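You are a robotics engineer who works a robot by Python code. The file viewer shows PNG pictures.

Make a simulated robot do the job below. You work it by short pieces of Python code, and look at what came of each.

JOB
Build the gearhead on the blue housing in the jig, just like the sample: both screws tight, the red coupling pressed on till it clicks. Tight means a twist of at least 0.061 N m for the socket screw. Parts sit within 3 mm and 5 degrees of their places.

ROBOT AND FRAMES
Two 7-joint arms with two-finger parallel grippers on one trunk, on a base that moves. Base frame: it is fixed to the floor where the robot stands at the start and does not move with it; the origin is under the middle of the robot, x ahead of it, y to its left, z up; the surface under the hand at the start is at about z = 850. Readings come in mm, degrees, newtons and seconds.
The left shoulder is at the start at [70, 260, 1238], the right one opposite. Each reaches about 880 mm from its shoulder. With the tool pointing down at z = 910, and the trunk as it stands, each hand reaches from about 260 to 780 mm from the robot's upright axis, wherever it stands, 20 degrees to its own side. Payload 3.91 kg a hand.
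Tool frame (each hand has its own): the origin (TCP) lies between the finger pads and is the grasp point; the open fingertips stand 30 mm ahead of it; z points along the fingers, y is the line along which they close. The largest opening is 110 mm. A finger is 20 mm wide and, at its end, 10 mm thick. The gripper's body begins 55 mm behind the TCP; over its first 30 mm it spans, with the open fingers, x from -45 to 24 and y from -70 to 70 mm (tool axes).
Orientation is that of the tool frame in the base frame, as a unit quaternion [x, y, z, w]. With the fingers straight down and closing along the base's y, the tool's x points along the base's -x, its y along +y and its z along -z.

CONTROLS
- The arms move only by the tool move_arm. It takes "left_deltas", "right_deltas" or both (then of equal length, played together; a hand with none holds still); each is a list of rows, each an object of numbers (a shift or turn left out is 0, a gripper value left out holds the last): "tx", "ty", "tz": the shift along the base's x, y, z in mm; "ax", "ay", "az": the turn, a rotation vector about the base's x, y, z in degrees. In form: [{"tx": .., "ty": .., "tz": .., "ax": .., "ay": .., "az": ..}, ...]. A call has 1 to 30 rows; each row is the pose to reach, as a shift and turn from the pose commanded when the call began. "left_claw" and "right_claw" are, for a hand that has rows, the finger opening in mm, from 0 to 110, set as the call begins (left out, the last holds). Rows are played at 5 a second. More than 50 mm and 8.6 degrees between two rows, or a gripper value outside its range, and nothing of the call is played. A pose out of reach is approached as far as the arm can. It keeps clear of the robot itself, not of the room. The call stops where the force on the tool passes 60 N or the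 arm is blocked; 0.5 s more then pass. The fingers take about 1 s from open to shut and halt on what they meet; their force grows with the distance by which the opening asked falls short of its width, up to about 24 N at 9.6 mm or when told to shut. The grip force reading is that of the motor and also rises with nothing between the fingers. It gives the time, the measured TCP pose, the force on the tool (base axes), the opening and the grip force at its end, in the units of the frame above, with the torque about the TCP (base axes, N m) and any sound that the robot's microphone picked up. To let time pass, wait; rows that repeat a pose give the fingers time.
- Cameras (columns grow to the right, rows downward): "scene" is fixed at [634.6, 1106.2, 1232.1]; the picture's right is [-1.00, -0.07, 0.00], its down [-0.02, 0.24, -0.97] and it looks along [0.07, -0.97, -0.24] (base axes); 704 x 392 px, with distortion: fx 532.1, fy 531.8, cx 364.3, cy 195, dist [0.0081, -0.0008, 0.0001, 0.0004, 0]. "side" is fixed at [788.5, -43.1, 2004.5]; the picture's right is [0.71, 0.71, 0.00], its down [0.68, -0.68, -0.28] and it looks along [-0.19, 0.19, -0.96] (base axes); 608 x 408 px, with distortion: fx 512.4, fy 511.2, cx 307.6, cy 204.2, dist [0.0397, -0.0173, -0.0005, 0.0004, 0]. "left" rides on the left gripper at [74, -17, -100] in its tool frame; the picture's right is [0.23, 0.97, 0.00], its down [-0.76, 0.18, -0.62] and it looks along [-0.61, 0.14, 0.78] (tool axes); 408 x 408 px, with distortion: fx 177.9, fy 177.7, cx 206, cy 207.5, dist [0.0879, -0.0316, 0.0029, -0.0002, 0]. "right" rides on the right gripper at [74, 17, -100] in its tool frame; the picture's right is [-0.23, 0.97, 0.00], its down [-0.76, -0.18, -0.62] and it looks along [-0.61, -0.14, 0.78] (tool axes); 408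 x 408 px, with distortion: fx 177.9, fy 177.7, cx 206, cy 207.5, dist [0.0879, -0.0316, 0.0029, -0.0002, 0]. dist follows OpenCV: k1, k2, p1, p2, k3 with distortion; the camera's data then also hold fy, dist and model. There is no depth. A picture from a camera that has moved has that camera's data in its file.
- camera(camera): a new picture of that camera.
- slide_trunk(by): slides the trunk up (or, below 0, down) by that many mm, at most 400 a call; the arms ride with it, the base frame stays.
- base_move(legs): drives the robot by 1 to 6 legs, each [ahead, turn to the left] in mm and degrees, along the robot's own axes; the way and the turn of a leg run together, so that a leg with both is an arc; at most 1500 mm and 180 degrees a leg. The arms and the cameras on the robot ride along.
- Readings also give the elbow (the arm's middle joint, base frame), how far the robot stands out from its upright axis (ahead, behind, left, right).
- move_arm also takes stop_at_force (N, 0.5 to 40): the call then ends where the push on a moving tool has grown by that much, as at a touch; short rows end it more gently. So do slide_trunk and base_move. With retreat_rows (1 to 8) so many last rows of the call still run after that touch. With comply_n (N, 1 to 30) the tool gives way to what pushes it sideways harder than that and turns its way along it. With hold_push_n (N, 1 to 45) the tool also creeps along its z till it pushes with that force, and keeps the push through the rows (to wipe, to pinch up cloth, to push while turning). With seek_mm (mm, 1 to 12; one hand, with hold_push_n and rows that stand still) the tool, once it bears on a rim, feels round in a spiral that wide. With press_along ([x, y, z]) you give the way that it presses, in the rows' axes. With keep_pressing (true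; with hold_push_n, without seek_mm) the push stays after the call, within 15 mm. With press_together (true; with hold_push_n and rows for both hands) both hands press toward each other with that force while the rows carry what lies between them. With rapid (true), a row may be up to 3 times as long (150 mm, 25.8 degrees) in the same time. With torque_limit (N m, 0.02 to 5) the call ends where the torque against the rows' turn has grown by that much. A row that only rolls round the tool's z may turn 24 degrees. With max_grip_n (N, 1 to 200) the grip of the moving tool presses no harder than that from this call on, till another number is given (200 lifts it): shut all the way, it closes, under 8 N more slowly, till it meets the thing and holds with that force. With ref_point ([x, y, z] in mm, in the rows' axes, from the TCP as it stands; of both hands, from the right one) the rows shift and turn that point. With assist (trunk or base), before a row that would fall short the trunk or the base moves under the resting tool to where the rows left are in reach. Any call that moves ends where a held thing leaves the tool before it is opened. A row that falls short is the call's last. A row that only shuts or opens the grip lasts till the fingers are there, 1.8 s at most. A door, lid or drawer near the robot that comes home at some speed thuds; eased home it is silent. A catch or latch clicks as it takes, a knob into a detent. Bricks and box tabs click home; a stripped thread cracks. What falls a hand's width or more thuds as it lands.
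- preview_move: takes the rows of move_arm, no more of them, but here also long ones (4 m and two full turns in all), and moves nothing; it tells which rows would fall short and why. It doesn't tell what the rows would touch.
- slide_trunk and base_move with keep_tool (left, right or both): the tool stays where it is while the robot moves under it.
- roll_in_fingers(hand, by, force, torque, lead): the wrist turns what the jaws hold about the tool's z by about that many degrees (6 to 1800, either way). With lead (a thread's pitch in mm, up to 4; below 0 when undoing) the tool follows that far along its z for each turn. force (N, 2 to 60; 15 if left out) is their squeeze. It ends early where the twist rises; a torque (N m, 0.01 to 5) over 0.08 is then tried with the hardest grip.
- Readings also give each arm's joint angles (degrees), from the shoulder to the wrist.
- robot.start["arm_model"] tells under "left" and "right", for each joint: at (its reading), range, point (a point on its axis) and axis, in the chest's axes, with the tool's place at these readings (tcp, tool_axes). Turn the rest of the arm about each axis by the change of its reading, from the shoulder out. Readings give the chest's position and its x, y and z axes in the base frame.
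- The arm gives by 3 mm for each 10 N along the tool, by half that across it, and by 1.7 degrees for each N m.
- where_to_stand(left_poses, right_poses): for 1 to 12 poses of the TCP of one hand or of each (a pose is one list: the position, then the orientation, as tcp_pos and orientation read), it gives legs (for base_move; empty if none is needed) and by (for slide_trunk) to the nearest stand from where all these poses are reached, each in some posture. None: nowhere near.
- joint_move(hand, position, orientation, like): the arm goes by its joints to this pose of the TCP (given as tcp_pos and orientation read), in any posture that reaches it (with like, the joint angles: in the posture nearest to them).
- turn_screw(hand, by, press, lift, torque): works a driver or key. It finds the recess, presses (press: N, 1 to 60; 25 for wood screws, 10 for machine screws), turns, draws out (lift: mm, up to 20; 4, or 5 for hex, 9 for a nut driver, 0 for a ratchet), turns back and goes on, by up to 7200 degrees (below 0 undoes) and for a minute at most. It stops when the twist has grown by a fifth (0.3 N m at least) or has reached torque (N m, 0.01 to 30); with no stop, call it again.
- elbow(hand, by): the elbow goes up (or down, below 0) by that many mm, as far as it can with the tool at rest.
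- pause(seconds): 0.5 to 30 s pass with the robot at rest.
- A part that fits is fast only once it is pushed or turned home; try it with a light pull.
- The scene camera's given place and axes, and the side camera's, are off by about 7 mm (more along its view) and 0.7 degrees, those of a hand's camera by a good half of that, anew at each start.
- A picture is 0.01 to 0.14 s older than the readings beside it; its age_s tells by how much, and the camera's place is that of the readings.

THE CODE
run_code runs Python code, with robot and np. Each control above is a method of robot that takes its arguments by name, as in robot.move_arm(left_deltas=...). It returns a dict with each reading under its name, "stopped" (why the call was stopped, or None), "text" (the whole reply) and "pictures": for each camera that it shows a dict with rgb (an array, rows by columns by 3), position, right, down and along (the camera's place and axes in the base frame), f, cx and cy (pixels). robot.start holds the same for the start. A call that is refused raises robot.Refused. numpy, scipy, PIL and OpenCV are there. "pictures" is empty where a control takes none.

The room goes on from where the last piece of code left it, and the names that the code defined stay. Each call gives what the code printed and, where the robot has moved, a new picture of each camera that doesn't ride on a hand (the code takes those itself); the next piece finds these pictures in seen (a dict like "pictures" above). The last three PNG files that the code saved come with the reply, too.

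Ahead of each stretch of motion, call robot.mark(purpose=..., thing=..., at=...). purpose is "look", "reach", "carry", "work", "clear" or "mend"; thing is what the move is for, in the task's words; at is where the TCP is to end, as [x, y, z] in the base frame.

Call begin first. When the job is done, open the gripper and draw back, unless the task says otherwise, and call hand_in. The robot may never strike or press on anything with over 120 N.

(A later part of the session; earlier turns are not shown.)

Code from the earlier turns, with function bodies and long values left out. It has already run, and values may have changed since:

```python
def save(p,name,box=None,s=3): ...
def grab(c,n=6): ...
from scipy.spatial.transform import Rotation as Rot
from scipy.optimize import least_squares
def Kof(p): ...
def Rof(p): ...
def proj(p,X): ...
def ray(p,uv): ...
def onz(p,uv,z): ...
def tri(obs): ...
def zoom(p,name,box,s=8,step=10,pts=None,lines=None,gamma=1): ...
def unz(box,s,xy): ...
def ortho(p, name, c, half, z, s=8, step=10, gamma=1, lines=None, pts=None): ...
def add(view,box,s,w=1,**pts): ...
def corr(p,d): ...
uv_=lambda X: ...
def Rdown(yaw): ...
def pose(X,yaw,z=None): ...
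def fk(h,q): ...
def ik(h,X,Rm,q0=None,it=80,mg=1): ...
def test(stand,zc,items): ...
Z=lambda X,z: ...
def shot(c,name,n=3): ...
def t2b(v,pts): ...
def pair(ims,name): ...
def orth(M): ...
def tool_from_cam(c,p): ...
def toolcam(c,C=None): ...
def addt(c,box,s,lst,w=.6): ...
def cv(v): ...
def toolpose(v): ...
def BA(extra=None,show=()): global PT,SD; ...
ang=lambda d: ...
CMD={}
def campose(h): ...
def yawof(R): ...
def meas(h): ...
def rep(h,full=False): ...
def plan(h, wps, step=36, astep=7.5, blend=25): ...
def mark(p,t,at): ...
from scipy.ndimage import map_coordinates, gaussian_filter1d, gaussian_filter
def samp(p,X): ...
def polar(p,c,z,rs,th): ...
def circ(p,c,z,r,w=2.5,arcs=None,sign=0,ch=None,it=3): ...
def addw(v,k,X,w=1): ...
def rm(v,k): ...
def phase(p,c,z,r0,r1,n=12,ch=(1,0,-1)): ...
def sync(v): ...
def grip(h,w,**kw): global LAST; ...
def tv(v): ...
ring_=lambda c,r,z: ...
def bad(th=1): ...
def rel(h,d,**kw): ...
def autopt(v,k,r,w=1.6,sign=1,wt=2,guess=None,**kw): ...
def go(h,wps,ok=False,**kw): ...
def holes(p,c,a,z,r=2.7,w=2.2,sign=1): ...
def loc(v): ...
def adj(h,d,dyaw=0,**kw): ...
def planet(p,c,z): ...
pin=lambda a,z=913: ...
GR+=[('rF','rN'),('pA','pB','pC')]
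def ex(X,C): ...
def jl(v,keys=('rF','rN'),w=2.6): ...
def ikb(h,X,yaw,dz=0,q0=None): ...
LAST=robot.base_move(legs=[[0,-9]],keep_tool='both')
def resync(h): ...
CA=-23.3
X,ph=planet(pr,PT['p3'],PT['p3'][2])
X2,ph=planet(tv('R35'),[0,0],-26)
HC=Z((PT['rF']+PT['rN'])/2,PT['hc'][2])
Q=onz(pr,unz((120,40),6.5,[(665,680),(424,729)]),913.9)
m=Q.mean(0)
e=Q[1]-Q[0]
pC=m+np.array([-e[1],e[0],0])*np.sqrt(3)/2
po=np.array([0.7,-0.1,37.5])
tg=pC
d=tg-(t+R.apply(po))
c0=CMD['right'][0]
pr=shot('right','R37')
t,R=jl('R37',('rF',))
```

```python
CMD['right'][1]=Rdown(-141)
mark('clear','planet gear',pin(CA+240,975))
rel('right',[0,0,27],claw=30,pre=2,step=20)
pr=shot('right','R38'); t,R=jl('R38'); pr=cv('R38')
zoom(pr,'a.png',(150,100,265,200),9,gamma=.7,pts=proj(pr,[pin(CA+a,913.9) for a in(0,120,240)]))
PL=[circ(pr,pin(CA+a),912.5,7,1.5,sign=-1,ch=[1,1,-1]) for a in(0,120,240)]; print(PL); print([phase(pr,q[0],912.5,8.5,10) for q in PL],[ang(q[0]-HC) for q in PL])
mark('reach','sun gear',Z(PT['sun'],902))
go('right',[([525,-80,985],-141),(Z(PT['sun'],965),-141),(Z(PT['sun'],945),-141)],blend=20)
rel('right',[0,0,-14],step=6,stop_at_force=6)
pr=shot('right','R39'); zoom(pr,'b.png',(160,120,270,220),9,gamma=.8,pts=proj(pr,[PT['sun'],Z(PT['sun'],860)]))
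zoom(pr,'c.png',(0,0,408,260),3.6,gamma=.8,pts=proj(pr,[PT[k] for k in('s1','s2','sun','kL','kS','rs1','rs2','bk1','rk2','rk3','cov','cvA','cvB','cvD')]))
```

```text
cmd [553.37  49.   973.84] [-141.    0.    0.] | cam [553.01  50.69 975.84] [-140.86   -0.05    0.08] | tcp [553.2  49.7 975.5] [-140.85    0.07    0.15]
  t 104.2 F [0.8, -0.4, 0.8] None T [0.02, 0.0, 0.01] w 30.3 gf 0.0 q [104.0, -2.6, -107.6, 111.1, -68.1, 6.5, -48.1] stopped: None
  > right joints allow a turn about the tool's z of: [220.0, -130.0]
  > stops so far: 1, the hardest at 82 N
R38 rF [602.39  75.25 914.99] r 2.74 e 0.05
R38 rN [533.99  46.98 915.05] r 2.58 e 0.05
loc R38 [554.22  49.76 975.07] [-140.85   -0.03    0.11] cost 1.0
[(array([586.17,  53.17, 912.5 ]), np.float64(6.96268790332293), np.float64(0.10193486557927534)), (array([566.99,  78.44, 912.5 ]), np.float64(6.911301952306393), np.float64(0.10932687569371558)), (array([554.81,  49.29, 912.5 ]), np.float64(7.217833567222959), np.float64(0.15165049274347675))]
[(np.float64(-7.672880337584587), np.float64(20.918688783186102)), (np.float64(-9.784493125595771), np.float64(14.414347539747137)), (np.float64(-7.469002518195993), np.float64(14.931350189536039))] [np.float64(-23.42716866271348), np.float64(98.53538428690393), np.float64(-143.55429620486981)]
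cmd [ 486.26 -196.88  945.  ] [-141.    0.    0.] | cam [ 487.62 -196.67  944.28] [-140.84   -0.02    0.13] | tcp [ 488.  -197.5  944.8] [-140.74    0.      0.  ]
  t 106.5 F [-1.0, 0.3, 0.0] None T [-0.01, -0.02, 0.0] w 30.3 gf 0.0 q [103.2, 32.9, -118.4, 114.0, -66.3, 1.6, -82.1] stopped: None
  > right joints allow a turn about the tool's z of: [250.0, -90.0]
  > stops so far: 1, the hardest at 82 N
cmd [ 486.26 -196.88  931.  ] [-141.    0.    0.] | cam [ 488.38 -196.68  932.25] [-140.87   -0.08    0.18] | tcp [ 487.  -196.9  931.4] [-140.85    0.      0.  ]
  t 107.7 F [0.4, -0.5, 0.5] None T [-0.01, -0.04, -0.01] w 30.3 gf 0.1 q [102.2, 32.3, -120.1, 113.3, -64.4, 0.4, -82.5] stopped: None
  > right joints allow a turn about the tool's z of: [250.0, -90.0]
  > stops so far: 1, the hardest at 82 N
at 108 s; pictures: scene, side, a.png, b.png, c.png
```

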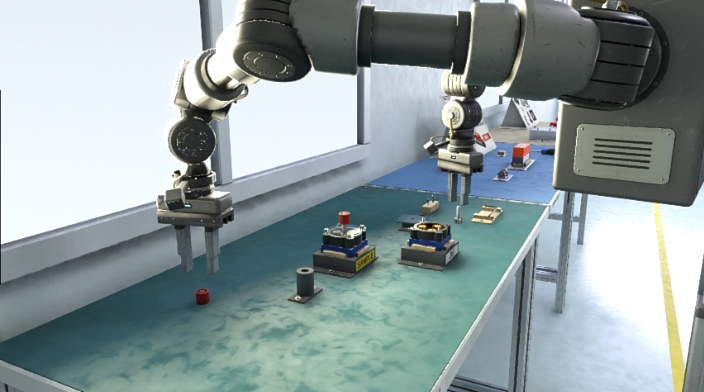

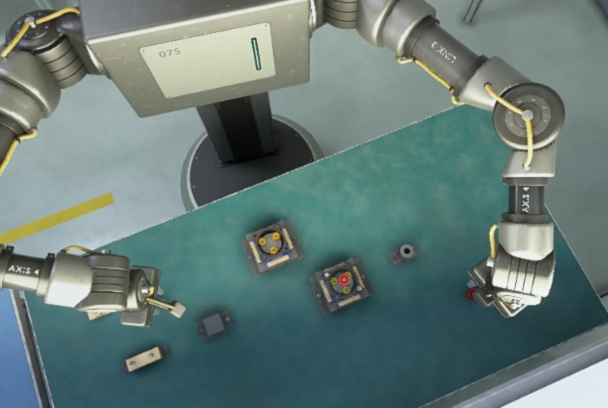

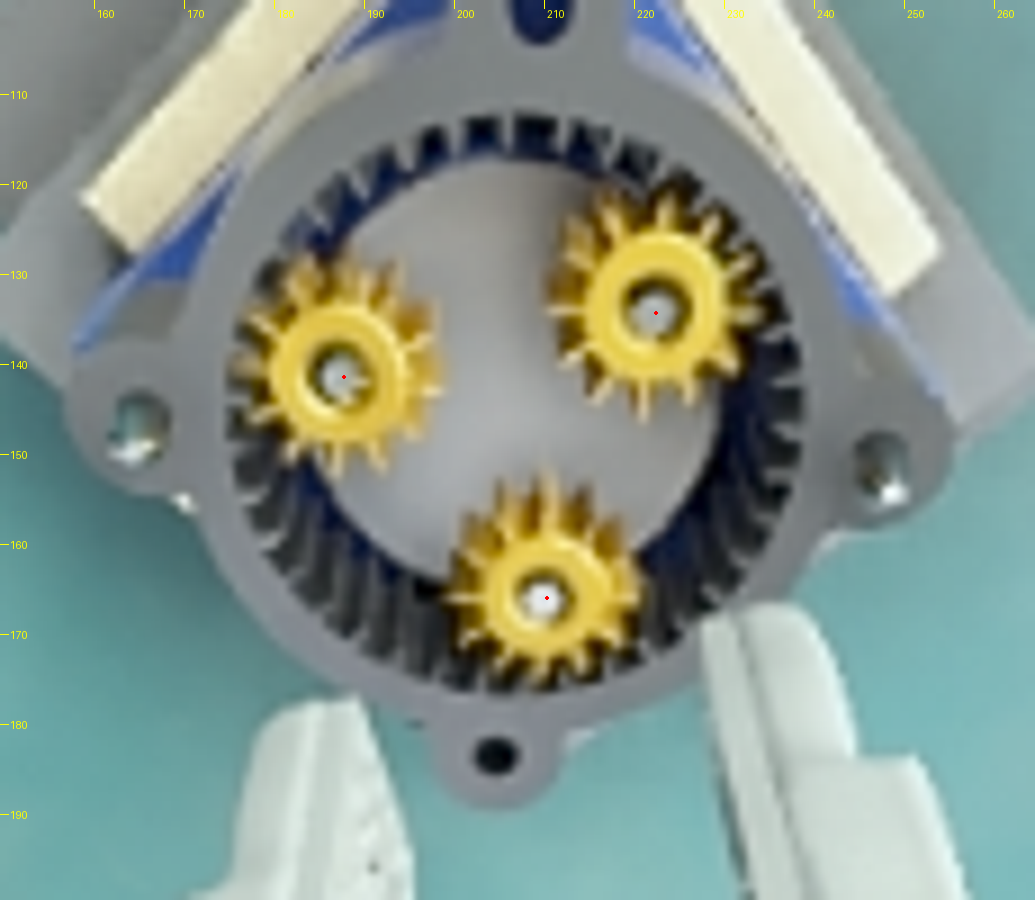

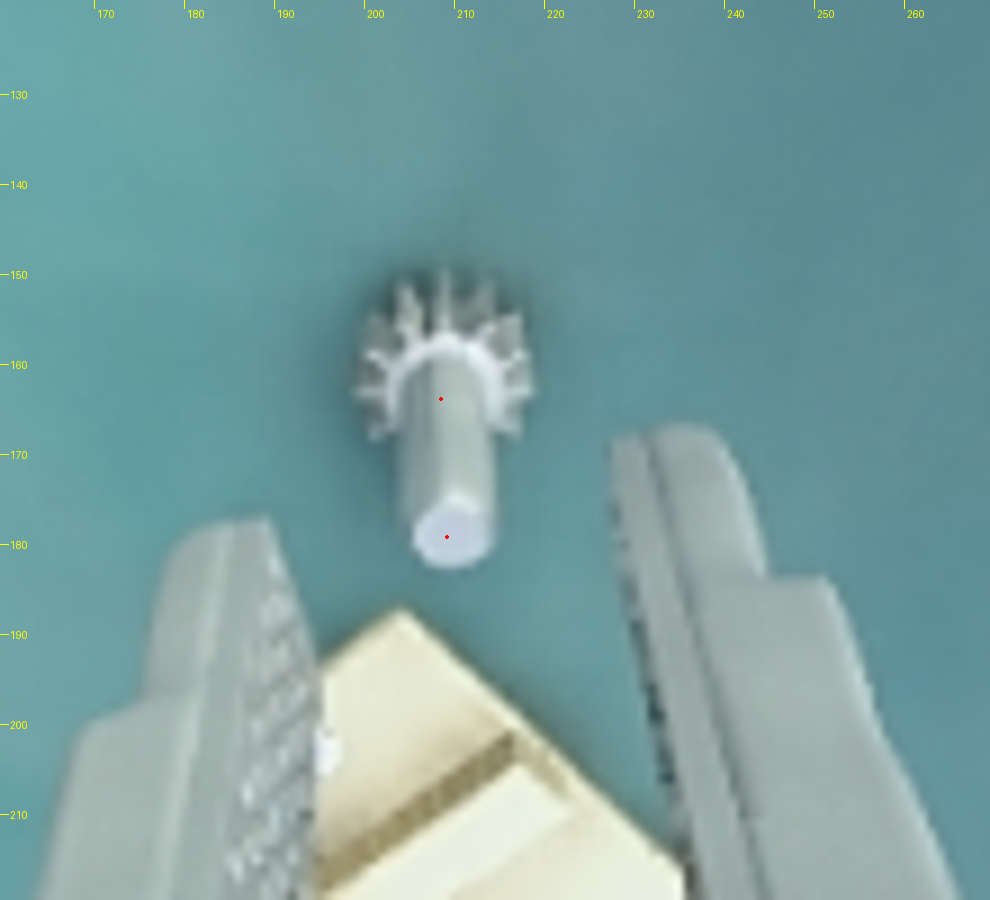

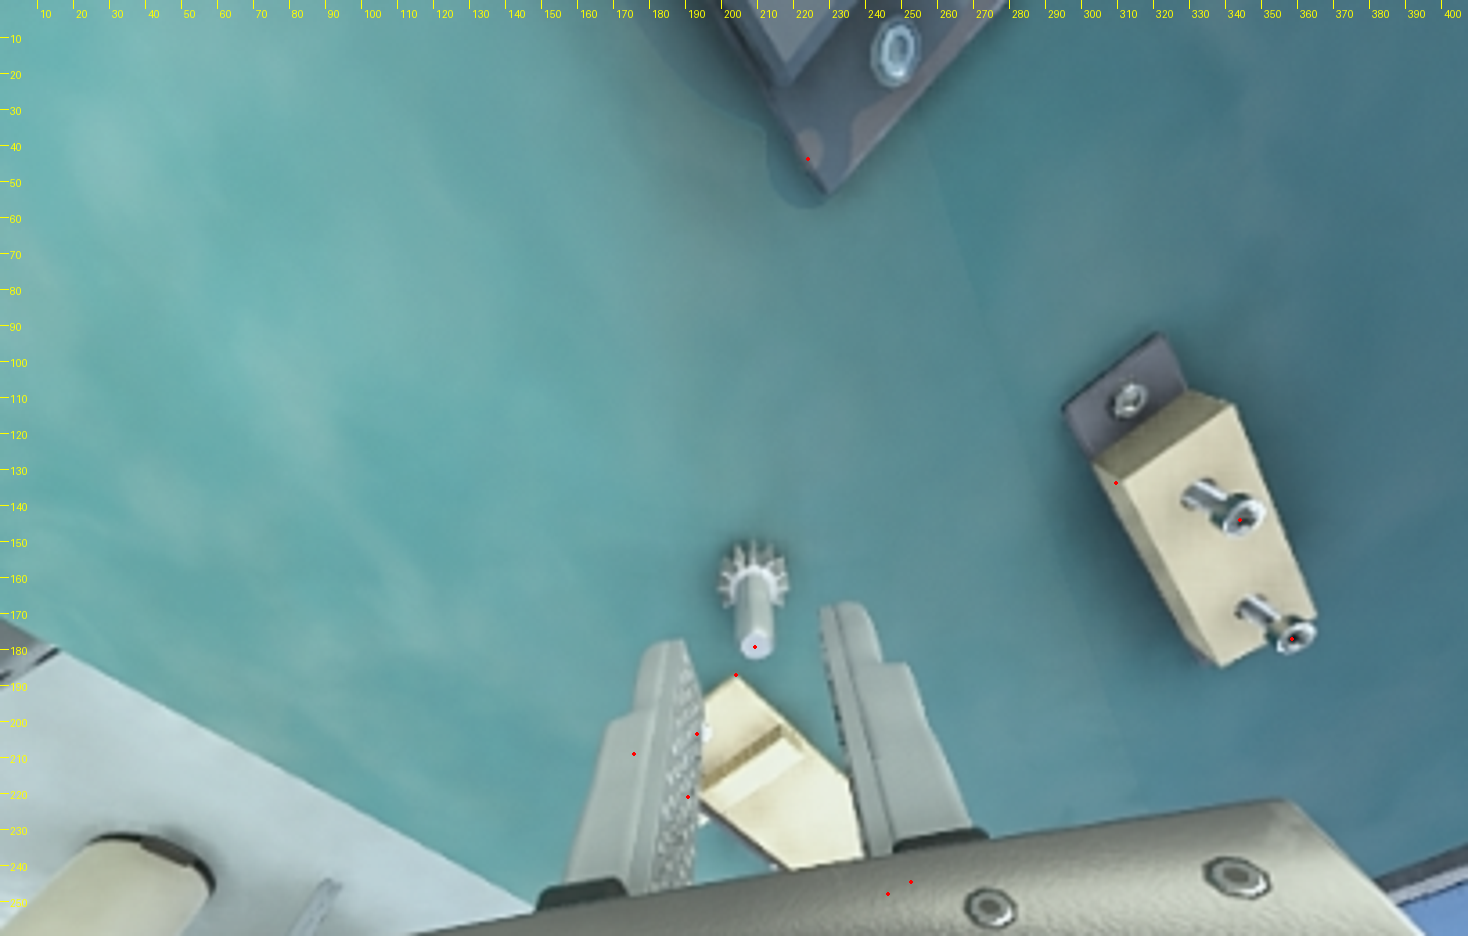

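```python
add('R39',(160,120),9,sun=(452,537),rk3=(401,607)); add('R39',(0,0),3.6,s2=(1243,516),s1=(1295,635),bk1=(1123,484),bk2=(1223,668),bk4=(1235,403),bs=(1128,400),cvA=(808,150))
BA(ex,['sun','s1','s2','bk1','cvA'])
pr=cv('R39'); t,R=toolpose('R39')
def phase2(p,c,z,a0,span=210,r0=8,r1=10,n=12,ch=(1,0,0)):
    th=np.radians(a0+np.arange(-span/2,span/2,1.)); I=(polar(p,c,z,np.linspace(r0,r1,5),th)@np.array(ch,float)).mean(1); I=I-gaussian_filter1d(I,15)
    F=np.sum(I*np.exp(1j*n*th))/span*2; return np.degrees(np.angle(F))/n,abs(F)
g=circ(pr,PT['sun'],859.8,7,1.5,arcs=[(-60,120)],sign=-1); print(g,phase2(pr,g[0],859.8,30))
ortho(pr,'a.png',g[0],14,859.8,22)
d=PT['sun']-t; print(d)
adj('right',Z(d,903-t[2]),0,step=6,stop_at_force=6,claw=22)
pr=shot('right','R40'); X2=circ(tv('R40'),[0,0],-11,4,2.5,sign=-1); print(X2); assert np.linalg.norm(X2[0][:2])<2.5
grip('right',0,max_grip_n=14); assert 7<LAST['right_grip_width']<12
pr=shot('right','R41'); p=tv('R41'); print(circ(p,[0,0],-11,4,2.5,sign=-1)); g=circ(p,[0,0],-43.5,7,1.5,arcs=[(130,230)],sign=-1); print(g,phase2(p,[0,0],-43.5,170,90))
zoom(pr,'b.png',(175,145,245,225),11,pts=proj(p,[[0,0,-11],[0,0,-43.5]]))
```

```text
cost 135.32934820279462 505
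scene [ 0.97 -2.92  4.49  0.33  0.31  0.09] [1.61 1.88 1.6  0.11 0.08 0.12]
side [-3.29 -1.48 -1.77 -0.05  0.19  0.47] [2.86 3.66 1.41 0.18 0.14 0.07]
left [ 2.8   0.55  6.73 -0.12  0.11 -0.1 ] [0.39 0.33 0.32 0.12 0.14 0.08]
right [-4.32 -1.09 -2.16  0.02  0.13  0.46] [0.4  0.39 0.48 0.12 0.12 0.1 ]
  R34 [-0.86  0.13 -0.11 -0.    0.04 -0.05]
  R35 [-0.71 -0.63 -0.21  0.02  0.02 -0.04]
  R36 [-0.48 -0.96 -0.5   0.02 -0.01 -0.01]
  R37 [-0.28 -0.66 -0.34  0.02 -0.01 -0.  ]
  R38 [ 1.27 -0.79  0.14  0.02  0.03  0.01]
  R39 [-0.24  0.21  0.67  0.02 -0.04  0.11]
sun [ 486.3  -196.99  892.17] [0.52 0.53 0.67] scene0:0.5 side0:0.2 right0:0.1 R1:0.4 R6:0.2 R32:0.1 R39:0.1
s1 [ 542.34 -317.81  887.31] [0.56 0.75 0.8 ] R1:0.3 right0:0.2 scene0:0.6 R6:0.1 R32:0.1 R34:0.3 R39:0.4
s2 [ 557.63 -280.94  887.29] [0.52 0.64 0.8 ] right0:0.1 scene0:0.8 R6:0.4 R32:0.2 R34:0.2 R39:0.3
bk1 [ 552.22 -262.32  870.58] [0.51 0.59 0.84] R6:0.1 side0:0.6 right0:0.7 R32:0.3 R34:0.1 R39:0.7
cvA [ 570.16 -166.3   871.55] [0.52 0.57 0.9 ] R1:0.5 right0:0.2 R39:0.0
(array([ 486.75, -196.92,  859.8 ]), np.float64(6.82598051059594), np.float64(0.10513314120759087)) (np.float64(-5.494803423815152), np.float64(23.923310620964642))
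[ -1.45  -0.36 -39.65]
cmd [ 484.81 -197.24  902.17] [-141.    0.    0.] | cam [ 485.53 -197.07  904.01] [-140.8     0.04    0.14] | tcp [ 484.7 -197.7  903.1] [-140.85    0.      0.  ]
  t 109.4 F [0.6, 0.4, 0.2] None T [-0.01, 0.01, 0.0] w 21.6 gf 0.1 q [98.7, 32.1, -121.0, 111.6, -62.8, -2.6, -83.9] stopped: None
  > right joints allow a turn about the tool's z of: [260.0, -90.0]
  > stops so far: 1, the hardest at 82 N
(array([ -1.21,   0.34, -11.  ]), np.float64(3.6027645087181477), np.float64(0.17369712418059358))
cmd [ 484.81 -197.24  902.17] [-141.    0.    0.] | cam [ 485.98 -196.55  904.24] [-140.81    0.02    0.12] | tcp [ 484.9 -196.9  902.9] [-140.85    0.      0.  ]
  t 110.4 F [-0.6, 0.4, 0.3] [0.17, -0.25, 0.0] T [-0.02, 0.03, -0.03] w 9.0 gf 14.2 q [98.7, 32.0, -120.9, 111.6, -62.9, -2.5, -83.8] stopped: None
  > right joints allow a turn about the tool's z of: [260.0, -90.0]
  > stops so far: 1, the hardest at 82 N
(array([ -1.35,  -0.45, -11.  ]), np.float64(3.4734316777207046), np.float64(0.12351555189710006))
(array([ -0.75,  -0.13, -43.5 ]), np.float64(7.587663035503556), np.float64(0.1163498544895063)) (np.float64(-13.163027906740197), np.float64(12.264426054159697))
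at 110 s; pictures: scene, side, a.png, b.png
```

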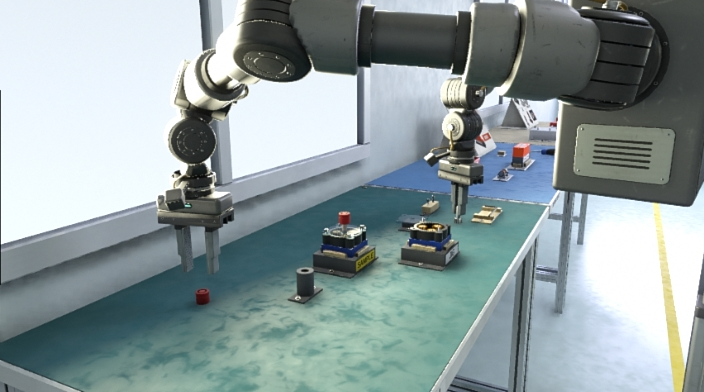

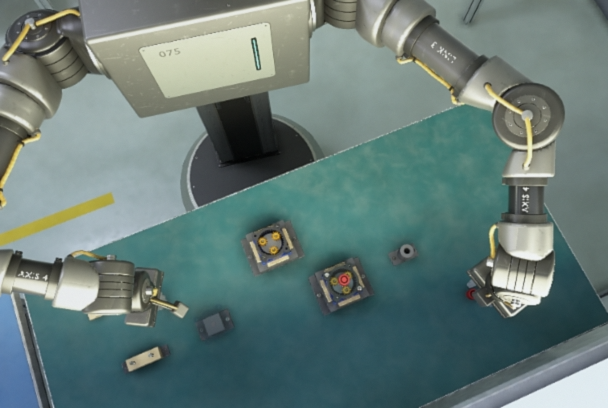

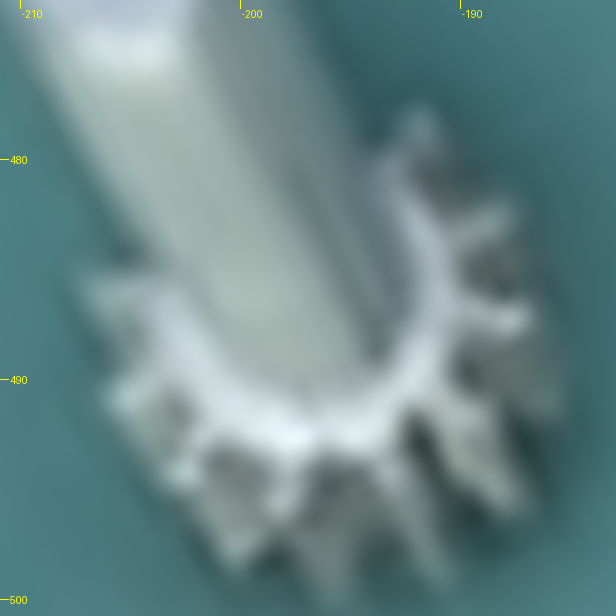

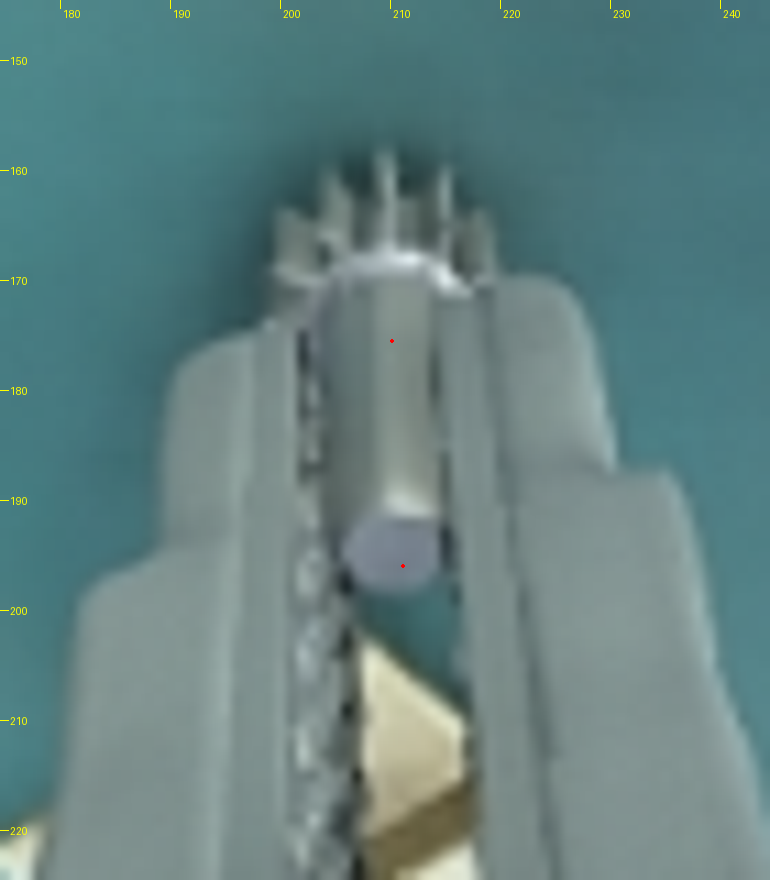

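```python
HC=Z((PT['rF']+PT['rN'])/2,PT['hc'][2]); so=np.array([.9,-.3,55.5])
tg=Z(np.mean([q[0] for q in PL],0)*.5+HC*.5,912.5); aim=tg-Rdown(-128.9).apply(so)+[-1.2,0,0]
mark('carry','sun gear',Z(HC,956))
go('right',[(Z(CMD['right'][0],975),None),([535,-50,1003],-132),(Z(aim,1000),-128.9),(Z(aim,985),-128.9)],blend=18,step=32)
rel('right',[0,0,-12],step=5,stop_at_force=5)
pr=shot('right','R42'); t,R=jl('R42',('rF',)); pr=cv('R42'); d=tg-(t+R.apply(so)); print(d)
zoom(pr,'a.png',(140,70,290,220),7,gamma=.8,pts=proj(pr,[PT[k] for k in('d1t','d2t','jp1','jp2','jb1','jb2','js','rF','rN')]+[pin(CA+a,913.9) for a in(0,120,240)]))
p=tv('R42'); print(circ(p,[0,0],-11,4,2.5,sign=-1))
ps=shot('scene','S42'); zoom(ps,'c.png',(405,190,455,245),16,lines=[proj(ps,ring_(t+R.apply(so),10.5,z)) for z in(t[2]-55.5,t[2]-43.5)])
```

```text
cmd [567.94  59.4  985.  ] [-128.9    0.     0. ] | cam [569.59  59.72 985.92] [-128.97   -0.01   -0.06] | tcp [568.3  59.7 985.4] [-128.97    0.1     0.05]
  t 113.5 F [-0.3, -0.4, -0.7] None T [0.0, -0.01, -0.04] w 9.0 gf 14.2 q [105.6, -4.7, -107.6, 107.3, -67.5, 9.4, -61.3] stopped: None
  > right joints allow a turn about the tool's z of: [230.0, -120.0]
  > stops so far: 1, the hardest at 82 N
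cmd [567.94  59.4  973.  ] [-128.9    0.     0. ] | cam [569.77  59.63 974.86] [-128.95    0.02    0.04] | tcp [568.5  60.7 972.6] [-128.97    0.1     0.05]
  t 114.8 F [0.3, 1.0, -0.2] None T [0.02, 0.01, 0.03] w 9.0 gf 13.8 q [104.3, -4.8, -108.5, 106.9, -67.1, 8.0, -61.7] stopped: None
  > right joints allow a turn about the tool's z of: [230.0, -120.0]
  > stops so far: 1, the hardest at 82 N
R42 rF [603.9   74.36 915.12] r 2.74 e 0.05
loc R42 [569.52  59.64 974.9 ] [-128.95    0.02    0.04] cost 0.0
[-0.42 -0.23 -6.9 ]
(array([ -0.19,  -0.71, -11.  ]), np.float64(3.9916385818263596), np.float64(0.4282865052371263))
at 115 s; pictures: scene, side, a.png, c.png
```

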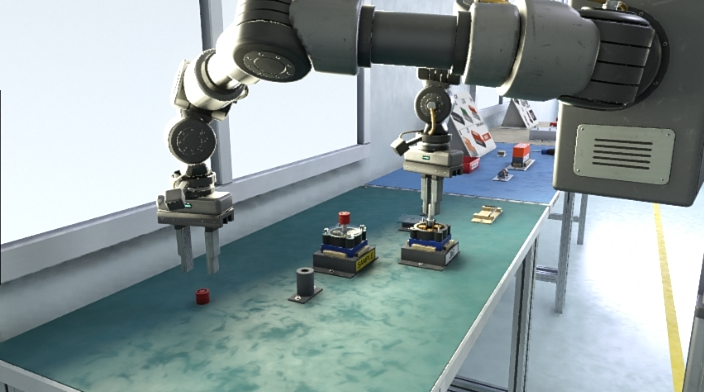

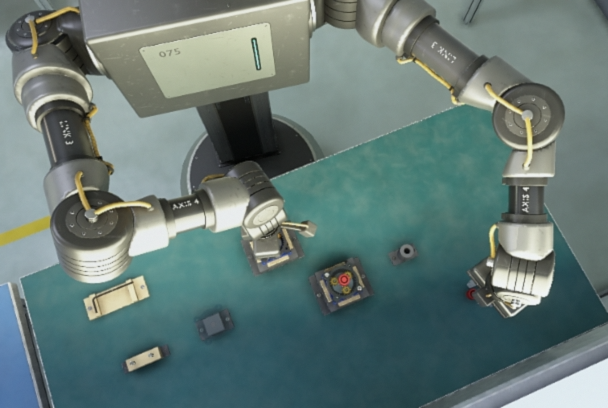

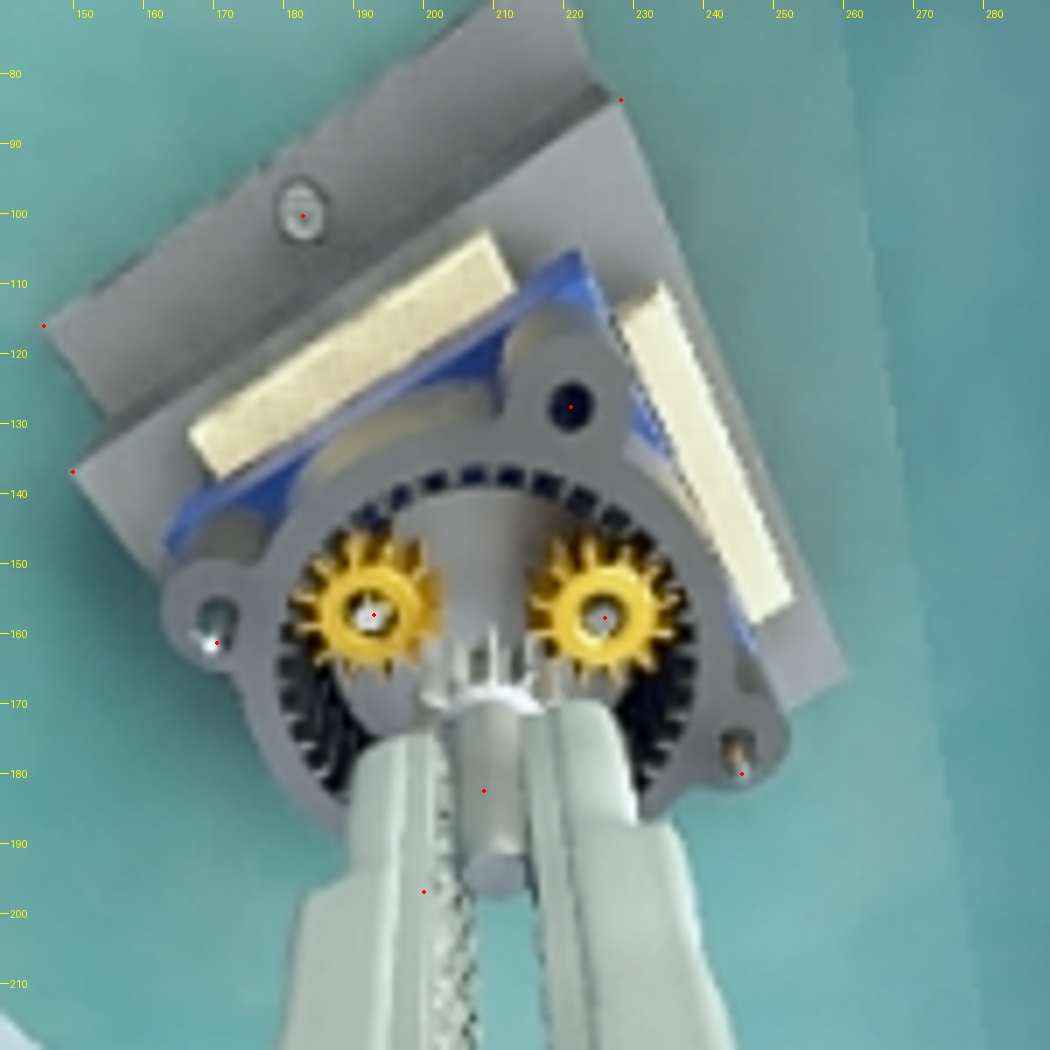

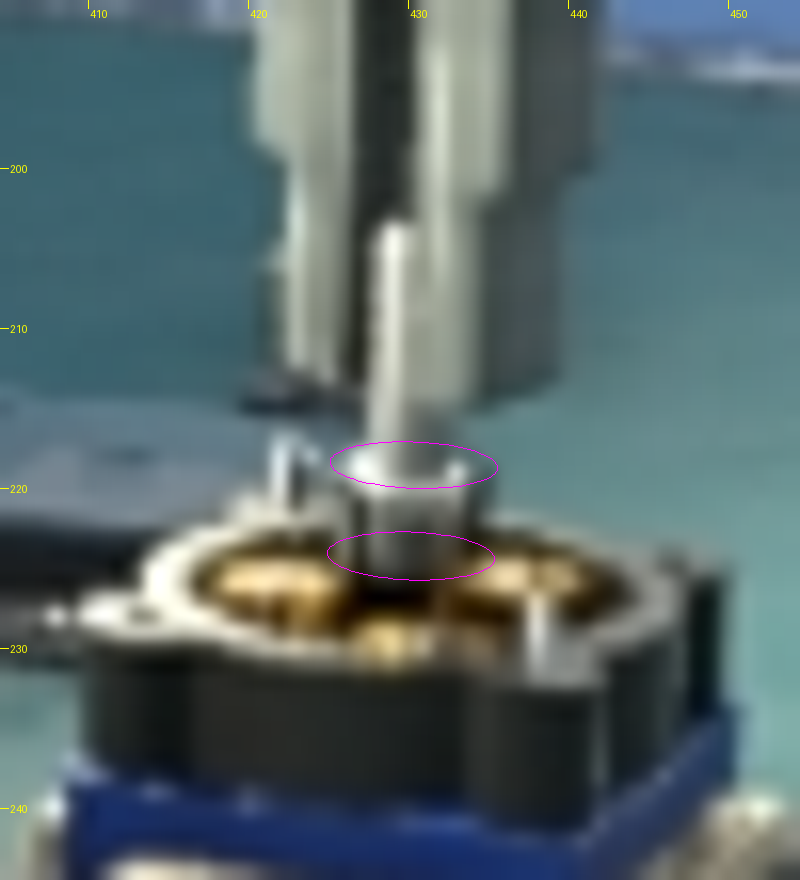

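```python
c0=CMD['right'][0]
go('right',[(c0+Z(d,-2),None),(c0+Z(d,-21),None)],step=2.2,blend=0,stop_at_force=4,ok=True)
pr=shot('right','R43'); t,R=jl('R43',('rF',)); pr=cv('R43'); print(t+R.apply(so))
zoom(pr,'a.png',(140,70,290,220),7,gamma=.8)
```

```text
cmd [567.68  59.03 957.51] [-128.99   -0.09   -0.02] | cam [567.84  58.49 957.92] [-128.99   -0.09   -0.02] | tcp [567.6  59.3 957.3] [-128.97    0.1     0.05]
  t 117.4 F [0.7, -0.1, 0.1] None T [-0.01, 0.0, 0.02] w 9.0 gf 14.0 q [102.4, -5.2, -109.8, 106.3, -66.5, 6.1, -62.2] stopped: stopped in row 11 (right hand): the force on the tool changed by as much as was asked; the commanded pose now lies on the row's line, as far along as the tool got
  > right joints allow a turn about the tool's z of: [230.0, -110.0]
  > stops so far: 1, the hardest at 82 N
  > stopped in row 11 (right hand): the force on the tool changed by as much as was asked; the commanded pose now lies on the row's line, as far along as the tool got
R43 rF [602.43  73.58 915.12] r 2.72 e 0.05
loc R43 [568.95  59.14 957.5 ] [-128.99   -0.06   -0.01] cost 0.6
[569.24  59.99 902.  ]
at 117 s; pictures: scene, side, a.png
```

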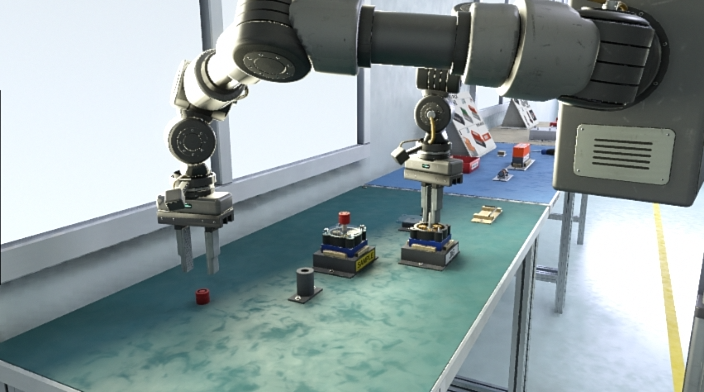

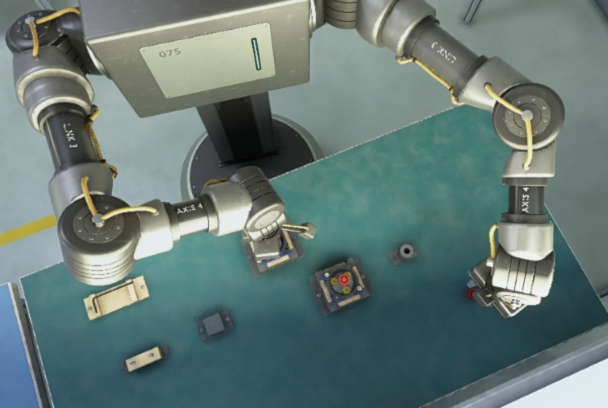

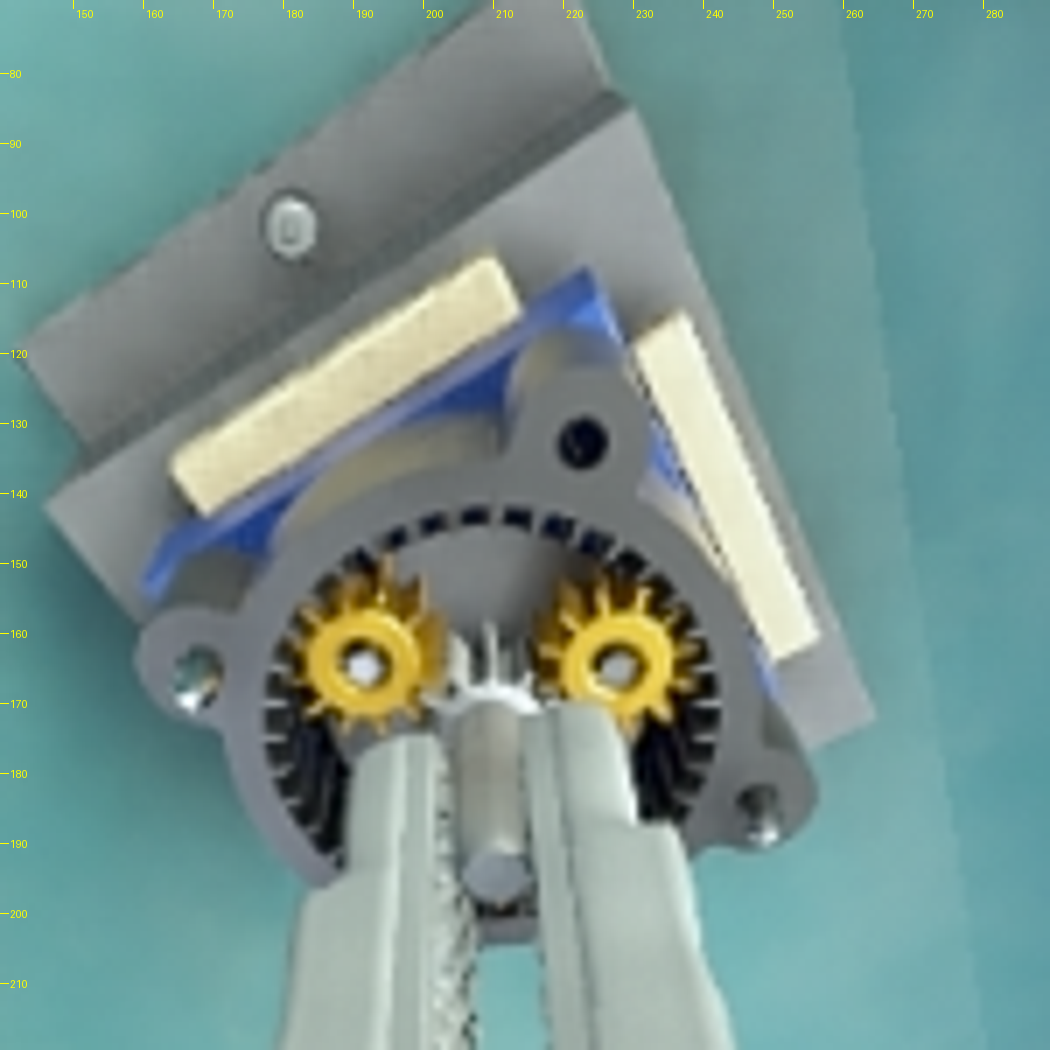

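```python
CMD['right'][1]=Rdown(-129)
mark('clear','sun gear',Z(HC,995))
rel('right',[0,0,38],claw=88,pre=2,step=24)
pr=shot('right','R44'); t,R=jl('R44'); pr=cv('R44')
zoom(pr,'a.png',(155,100,265,200),9,gamma=.8,pts=proj(pr,[Z(HC,944.5)]))
print(PT['cov'],[ang(PT[k]-PT['cov'])%90 for k in('cvA','cvB','cvD')])
mark('reach','clear cover',Z(PT['cov'],900))
go('right',[([590,-90,990],-110),(Z(PT['cov'],955),-104.4),(Z(PT['cov'],940),-104.4)],blend=20)
rel('right',[0,0,-18],step=6,stop_at_force=6)
pr=shot('right','R45'); zoom(pr,'b.png',(130,100,290,230),8,gamma=.8,pts=proj(pr,[PT[k] for k in('cov','cvA','cvB','cvD')]))
ps=shot('scene','S45'); zoom(ps,'c.png',(385,190,465,255),13)
```

```text
cmd [567.68  59.03 995.51] [-129.    0.    0.] | cam [568.83  60.11 995.43] [-128.96    0.03    0.08] | tcp [568.4  59.6 994.4] [-128.97    0.1     0.05]
  t 119.7 F [-0.2, 0.3, 1.3] None T [0.0, 0.0, 0.0] w 87.8 gf 0.0 q [106.3, -4.2, -106.5, 107.8, -68.2, 10.1, -61.1] stopped: None
  > right joints allow a turn about the tool's z of: [230.0, -110.0]
  > stops so far: 1, the hardest at 82 N
R44 rF [603.53  74.71 915.12] r 2.70 e 0.05
R44 rN [535.26  46.49 915.18] r 2.52 e 0.06
loc R44 [568.87  59.66 994.93] [-128.94    0.04    0.09] cost 0.2
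[ 601.54 -147.81  871.54] [np.float64(30.499342720634246), np.float64(29.99834532590158), np.float64(30.729677240759372)]
cmd [ 601.54 -147.81  940.  ] [-104.4    0.     0. ] | cam [ 604.07 -146.97  940.14] [-104.35    0.05    0.01] | tcp [ 603.  -147.4  939.5] [-104.38    0.09    0.07]
  t 121.7 F [-0.1, -0.6, 0.0] None T [0.01, 0.03, 0.01] w 87.8 gf 0.0 q [103.5, 13.3, -122.7, 92.3, -59.9, 12.0, -118.9] stopped: None
  > right joints allow a turn about the tool's z of: [300.0, -60.0]
  > stops so far: 1, the hardest at 82 N
cmd [ 601.54 -147.81  922.  ] [-104.4    0.     0. ] | cam [ 601.98 -146.87  921.3 ] [-104.34   -0.17    0.05] | tcp [ 602.5 -147.8  921.7] [-104.38   -0.16    0.02]
  t 122.9 F [0.5, -0.2, -0.6] None T [-0.02, -0.01, -0.01] w 87.8 gf 0.0 q [101.5, 12.9, -123.4, 91.5, -59.0, 10.4, -119.3] stopped: None
  > right joints allow a turn about the tool's z of: [300.0, -60.0]
  > stops so far: 1, the hardest at 82 N
at 123 s; pictures: scene, side, a.png, b.png, c.png
```

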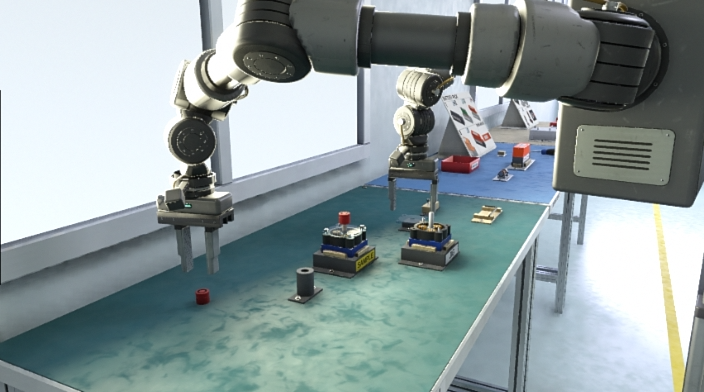

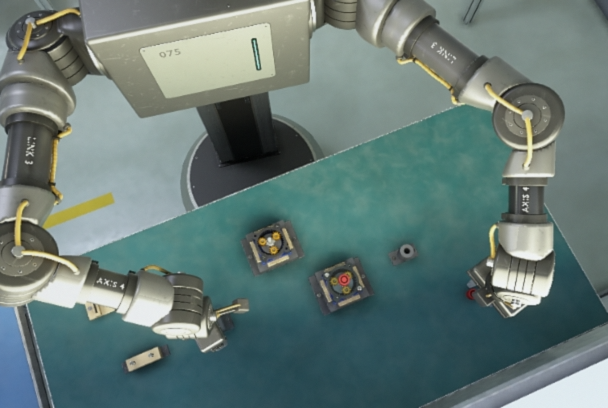

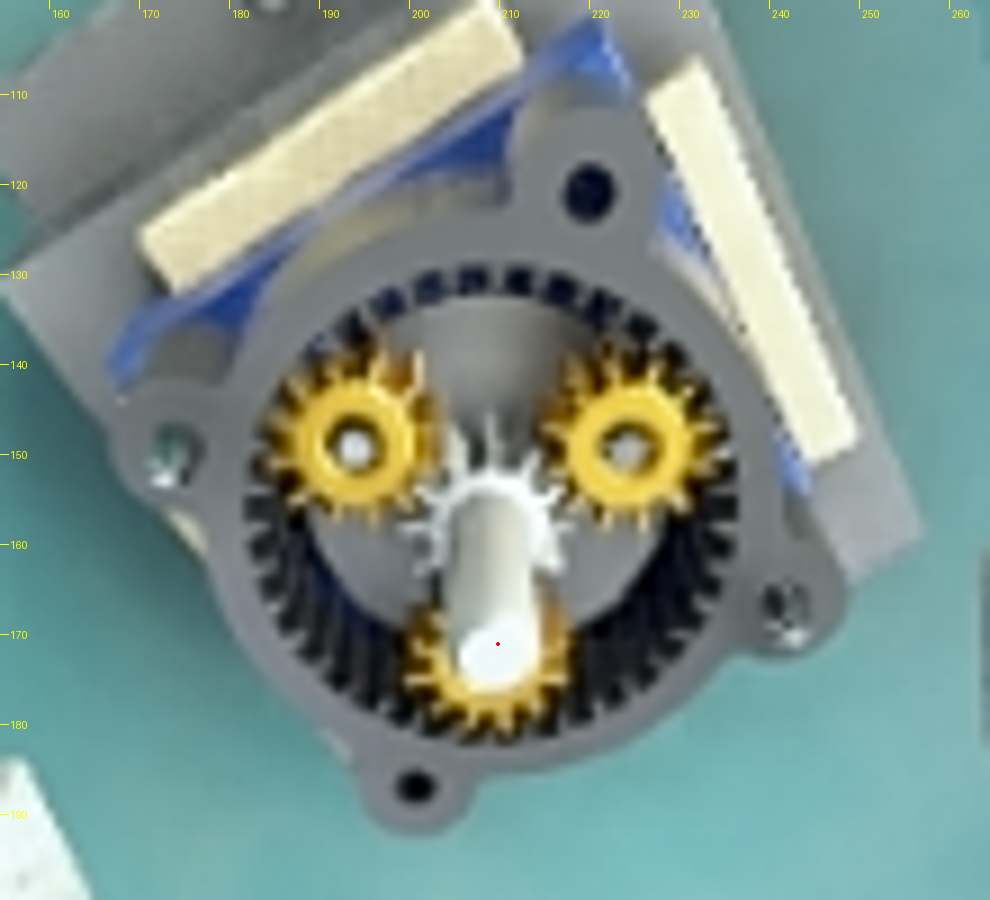

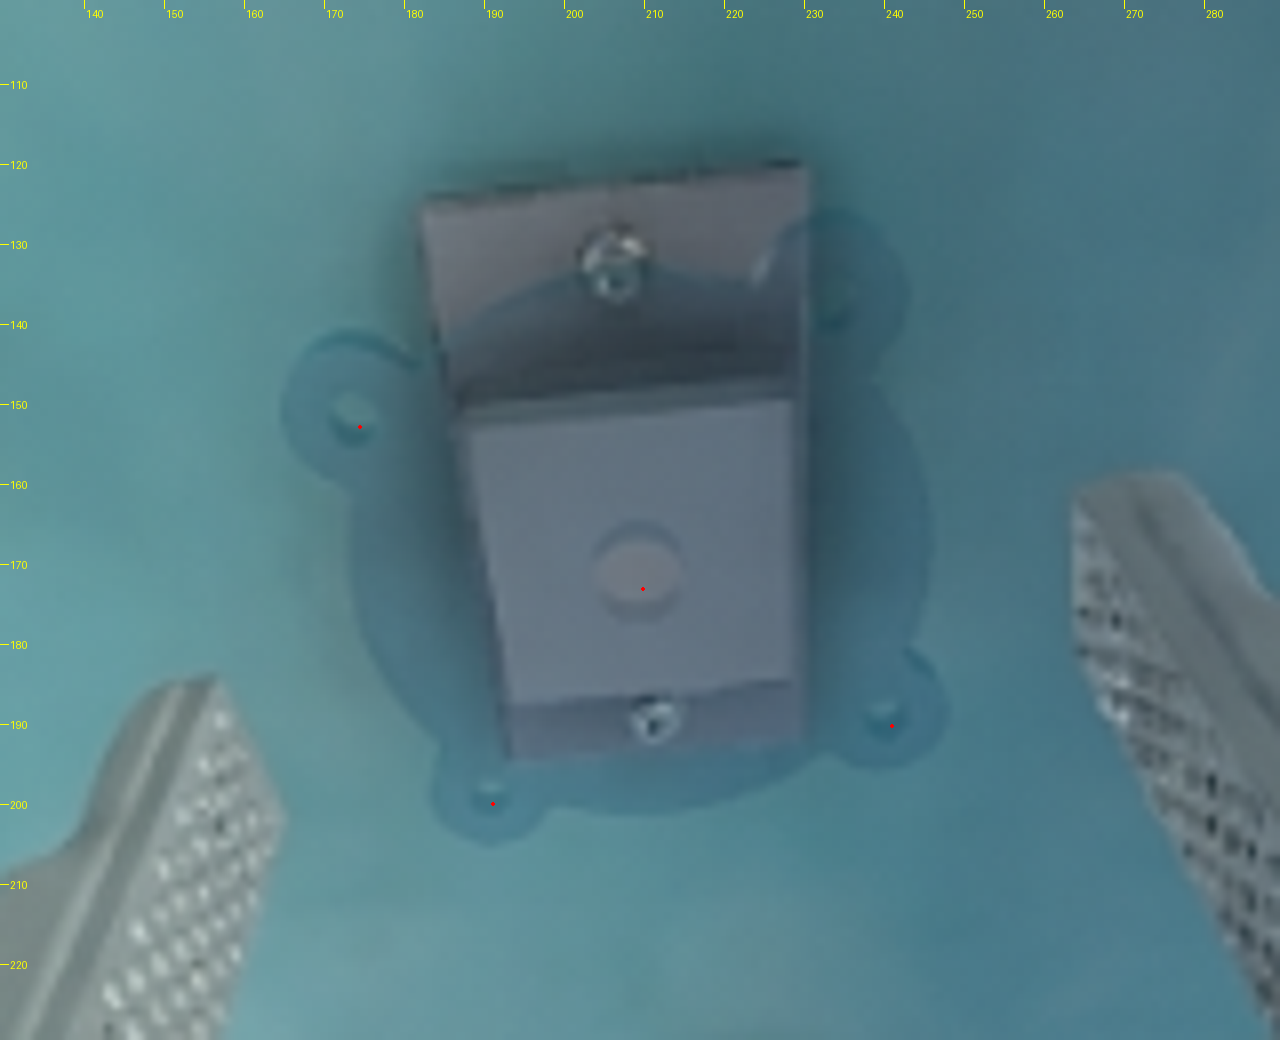

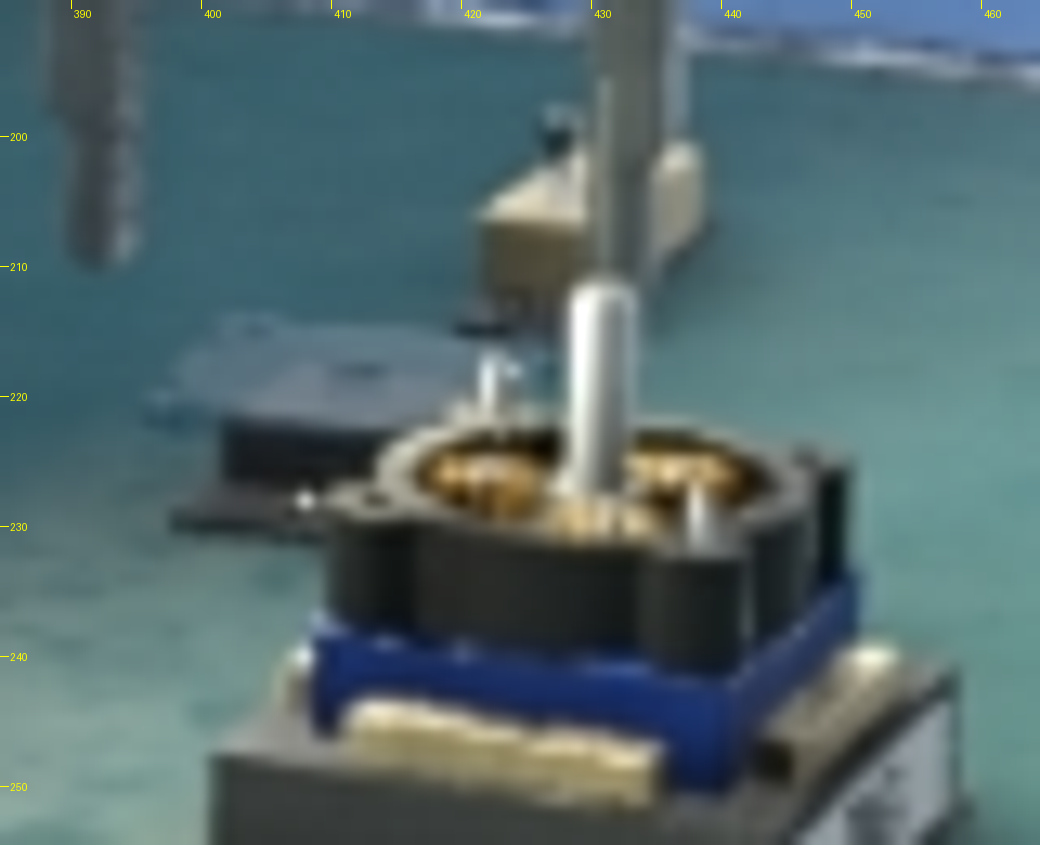

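```python
def cover_outline():
    P_=[];N_=[]
    L=[36.8*np.array([np.cos(a),np.sin(a)]) for a in np.radians([45,135,225,315])]
    for a in np.radians(np.arange(0,360,2.)):
        n=np.array([np.cos(a),np.sin(a)]); q=34*n
        if min(np.linalg.norm(q-l) for l in L)>10: P_.append(q);N_.append(n)
    for l in L:
        for a in np.radians(np.arange(0,360,7.)):
            n=np.array([np.cos(a),np.sin(a)]); q=l+8*n
            if np.linalg.norm(q)>36: P_.append(q);N_.append(n)
    return np.c_[P_,np.zeros(len(P_))],np.c_[N_,np.zeros(len(P_))]
CO,CN=cover_outline()
def coverfit(p,x0,name=None,T=4,tilt=False,w0=2.5,box=(130,100,290,230)):
    x=np.r_[x0,0,0].astype(float)
    def model(x):
        R=Rot.from_euler('ZYX',x[3:6],degrees=True); Q=R.apply(CO)+x[:3]; N=R.apply(CN)
        near=np.sum((p['position']-Q)*N,1)>0; return Q-np.outer(near*T,R.apply([0,0,1])),N
    for w in(w0,1.5,1,1):
        Q,N=model(x); s=np.arange(-w,w,.05); I=samp(p,Q[:,None]+N[:,None]*s[None,:,None])
        g=gaussian_filter1d(np.linalg.norm(np.gradient(I,axis=1),axis=2),3,axis=1); k=g.argmax(1); E=proj(p,Q+N*s[k][:,None])
        tg_=proj(p,Q+np.cross([0,0,1],N)*.1)-proj(p,Q); nn=np.c_[-tg_[:,1],tg_[:,0]]; nn/=np.linalg.norm(nn,axis=1)[:,None]
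        ok=(k>1)&(k<len(s)-2)
        f=lambda y:np.r_[np.sum((proj(p,model(y)[0])-E)*nn,1)[ok],y[4:]*(0.02 if tilt else 100)]
        r=least_squares(f,x,loss='cauchy',f_scale=.25); x=r.x
    print('cover',x,'med %.2f'%np.median(np.abs(r.fun)),ok.sum())
    if name: zoom(p,name,box,8,gamma=.8,pts=proj(p,model(x)[0][::3]))
    return x
print(circ(tv('L16'),[-25.5,26],-20,8,1.5,arcs=[(70,200)]))
x=coverfit(pr,np.r_[PT['cov'],-14.4],'a.png',T=4); x3=coverfit(pr,np.r_[PT['cov'],-14.4],T=3)
for z in(867.5,871.5): print(circ(pr,x,z,5.5,1.5,arcs=[(0,180)]),circ(pr,x,z,5.5,1.5,arcs=[(180,360)]))
zoom(pr,'b.png',(195,158,225,185),24,lines=[proj(pr,ring_(x,5.5,z)) for z in(x[2],x[2]-4)])
print(toolpose('R45')[0])
```

```text
(array([-25.63,  25.91, -20.  ]), np.float64(7.763223671846376), np.float64(0.05191556612507675))
cover [ 601.34 -147.42  870.21  -14.6    -0.     -0.  ] med 0.16 226
cover [ 601.45 -147.14  870.48  -14.6    -0.     -0.  ] med 0.17 226
(array([ 600.62, -148.57,  867.5 ]), np.float64(5.348374212253404), np.float64(0.06630133822623918)) (array([ 601.55, -146.81,  867.5 ]), np.float64(4.804325363846323), np.float64(0.10797030832143406))
(array([ 601.48, -146.7 ,  871.5 ]), np.float64(5.225803319820586), np.float64(0.09599117590774764)) (array([ 601.39, -147.21,  871.5 ]), np.float64(5.0735487219001305), np.float64(0.09764336175590937))
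[ 601.98 -146.87  921.3 ]
at 123 s; pictures: a.png, b.png
```

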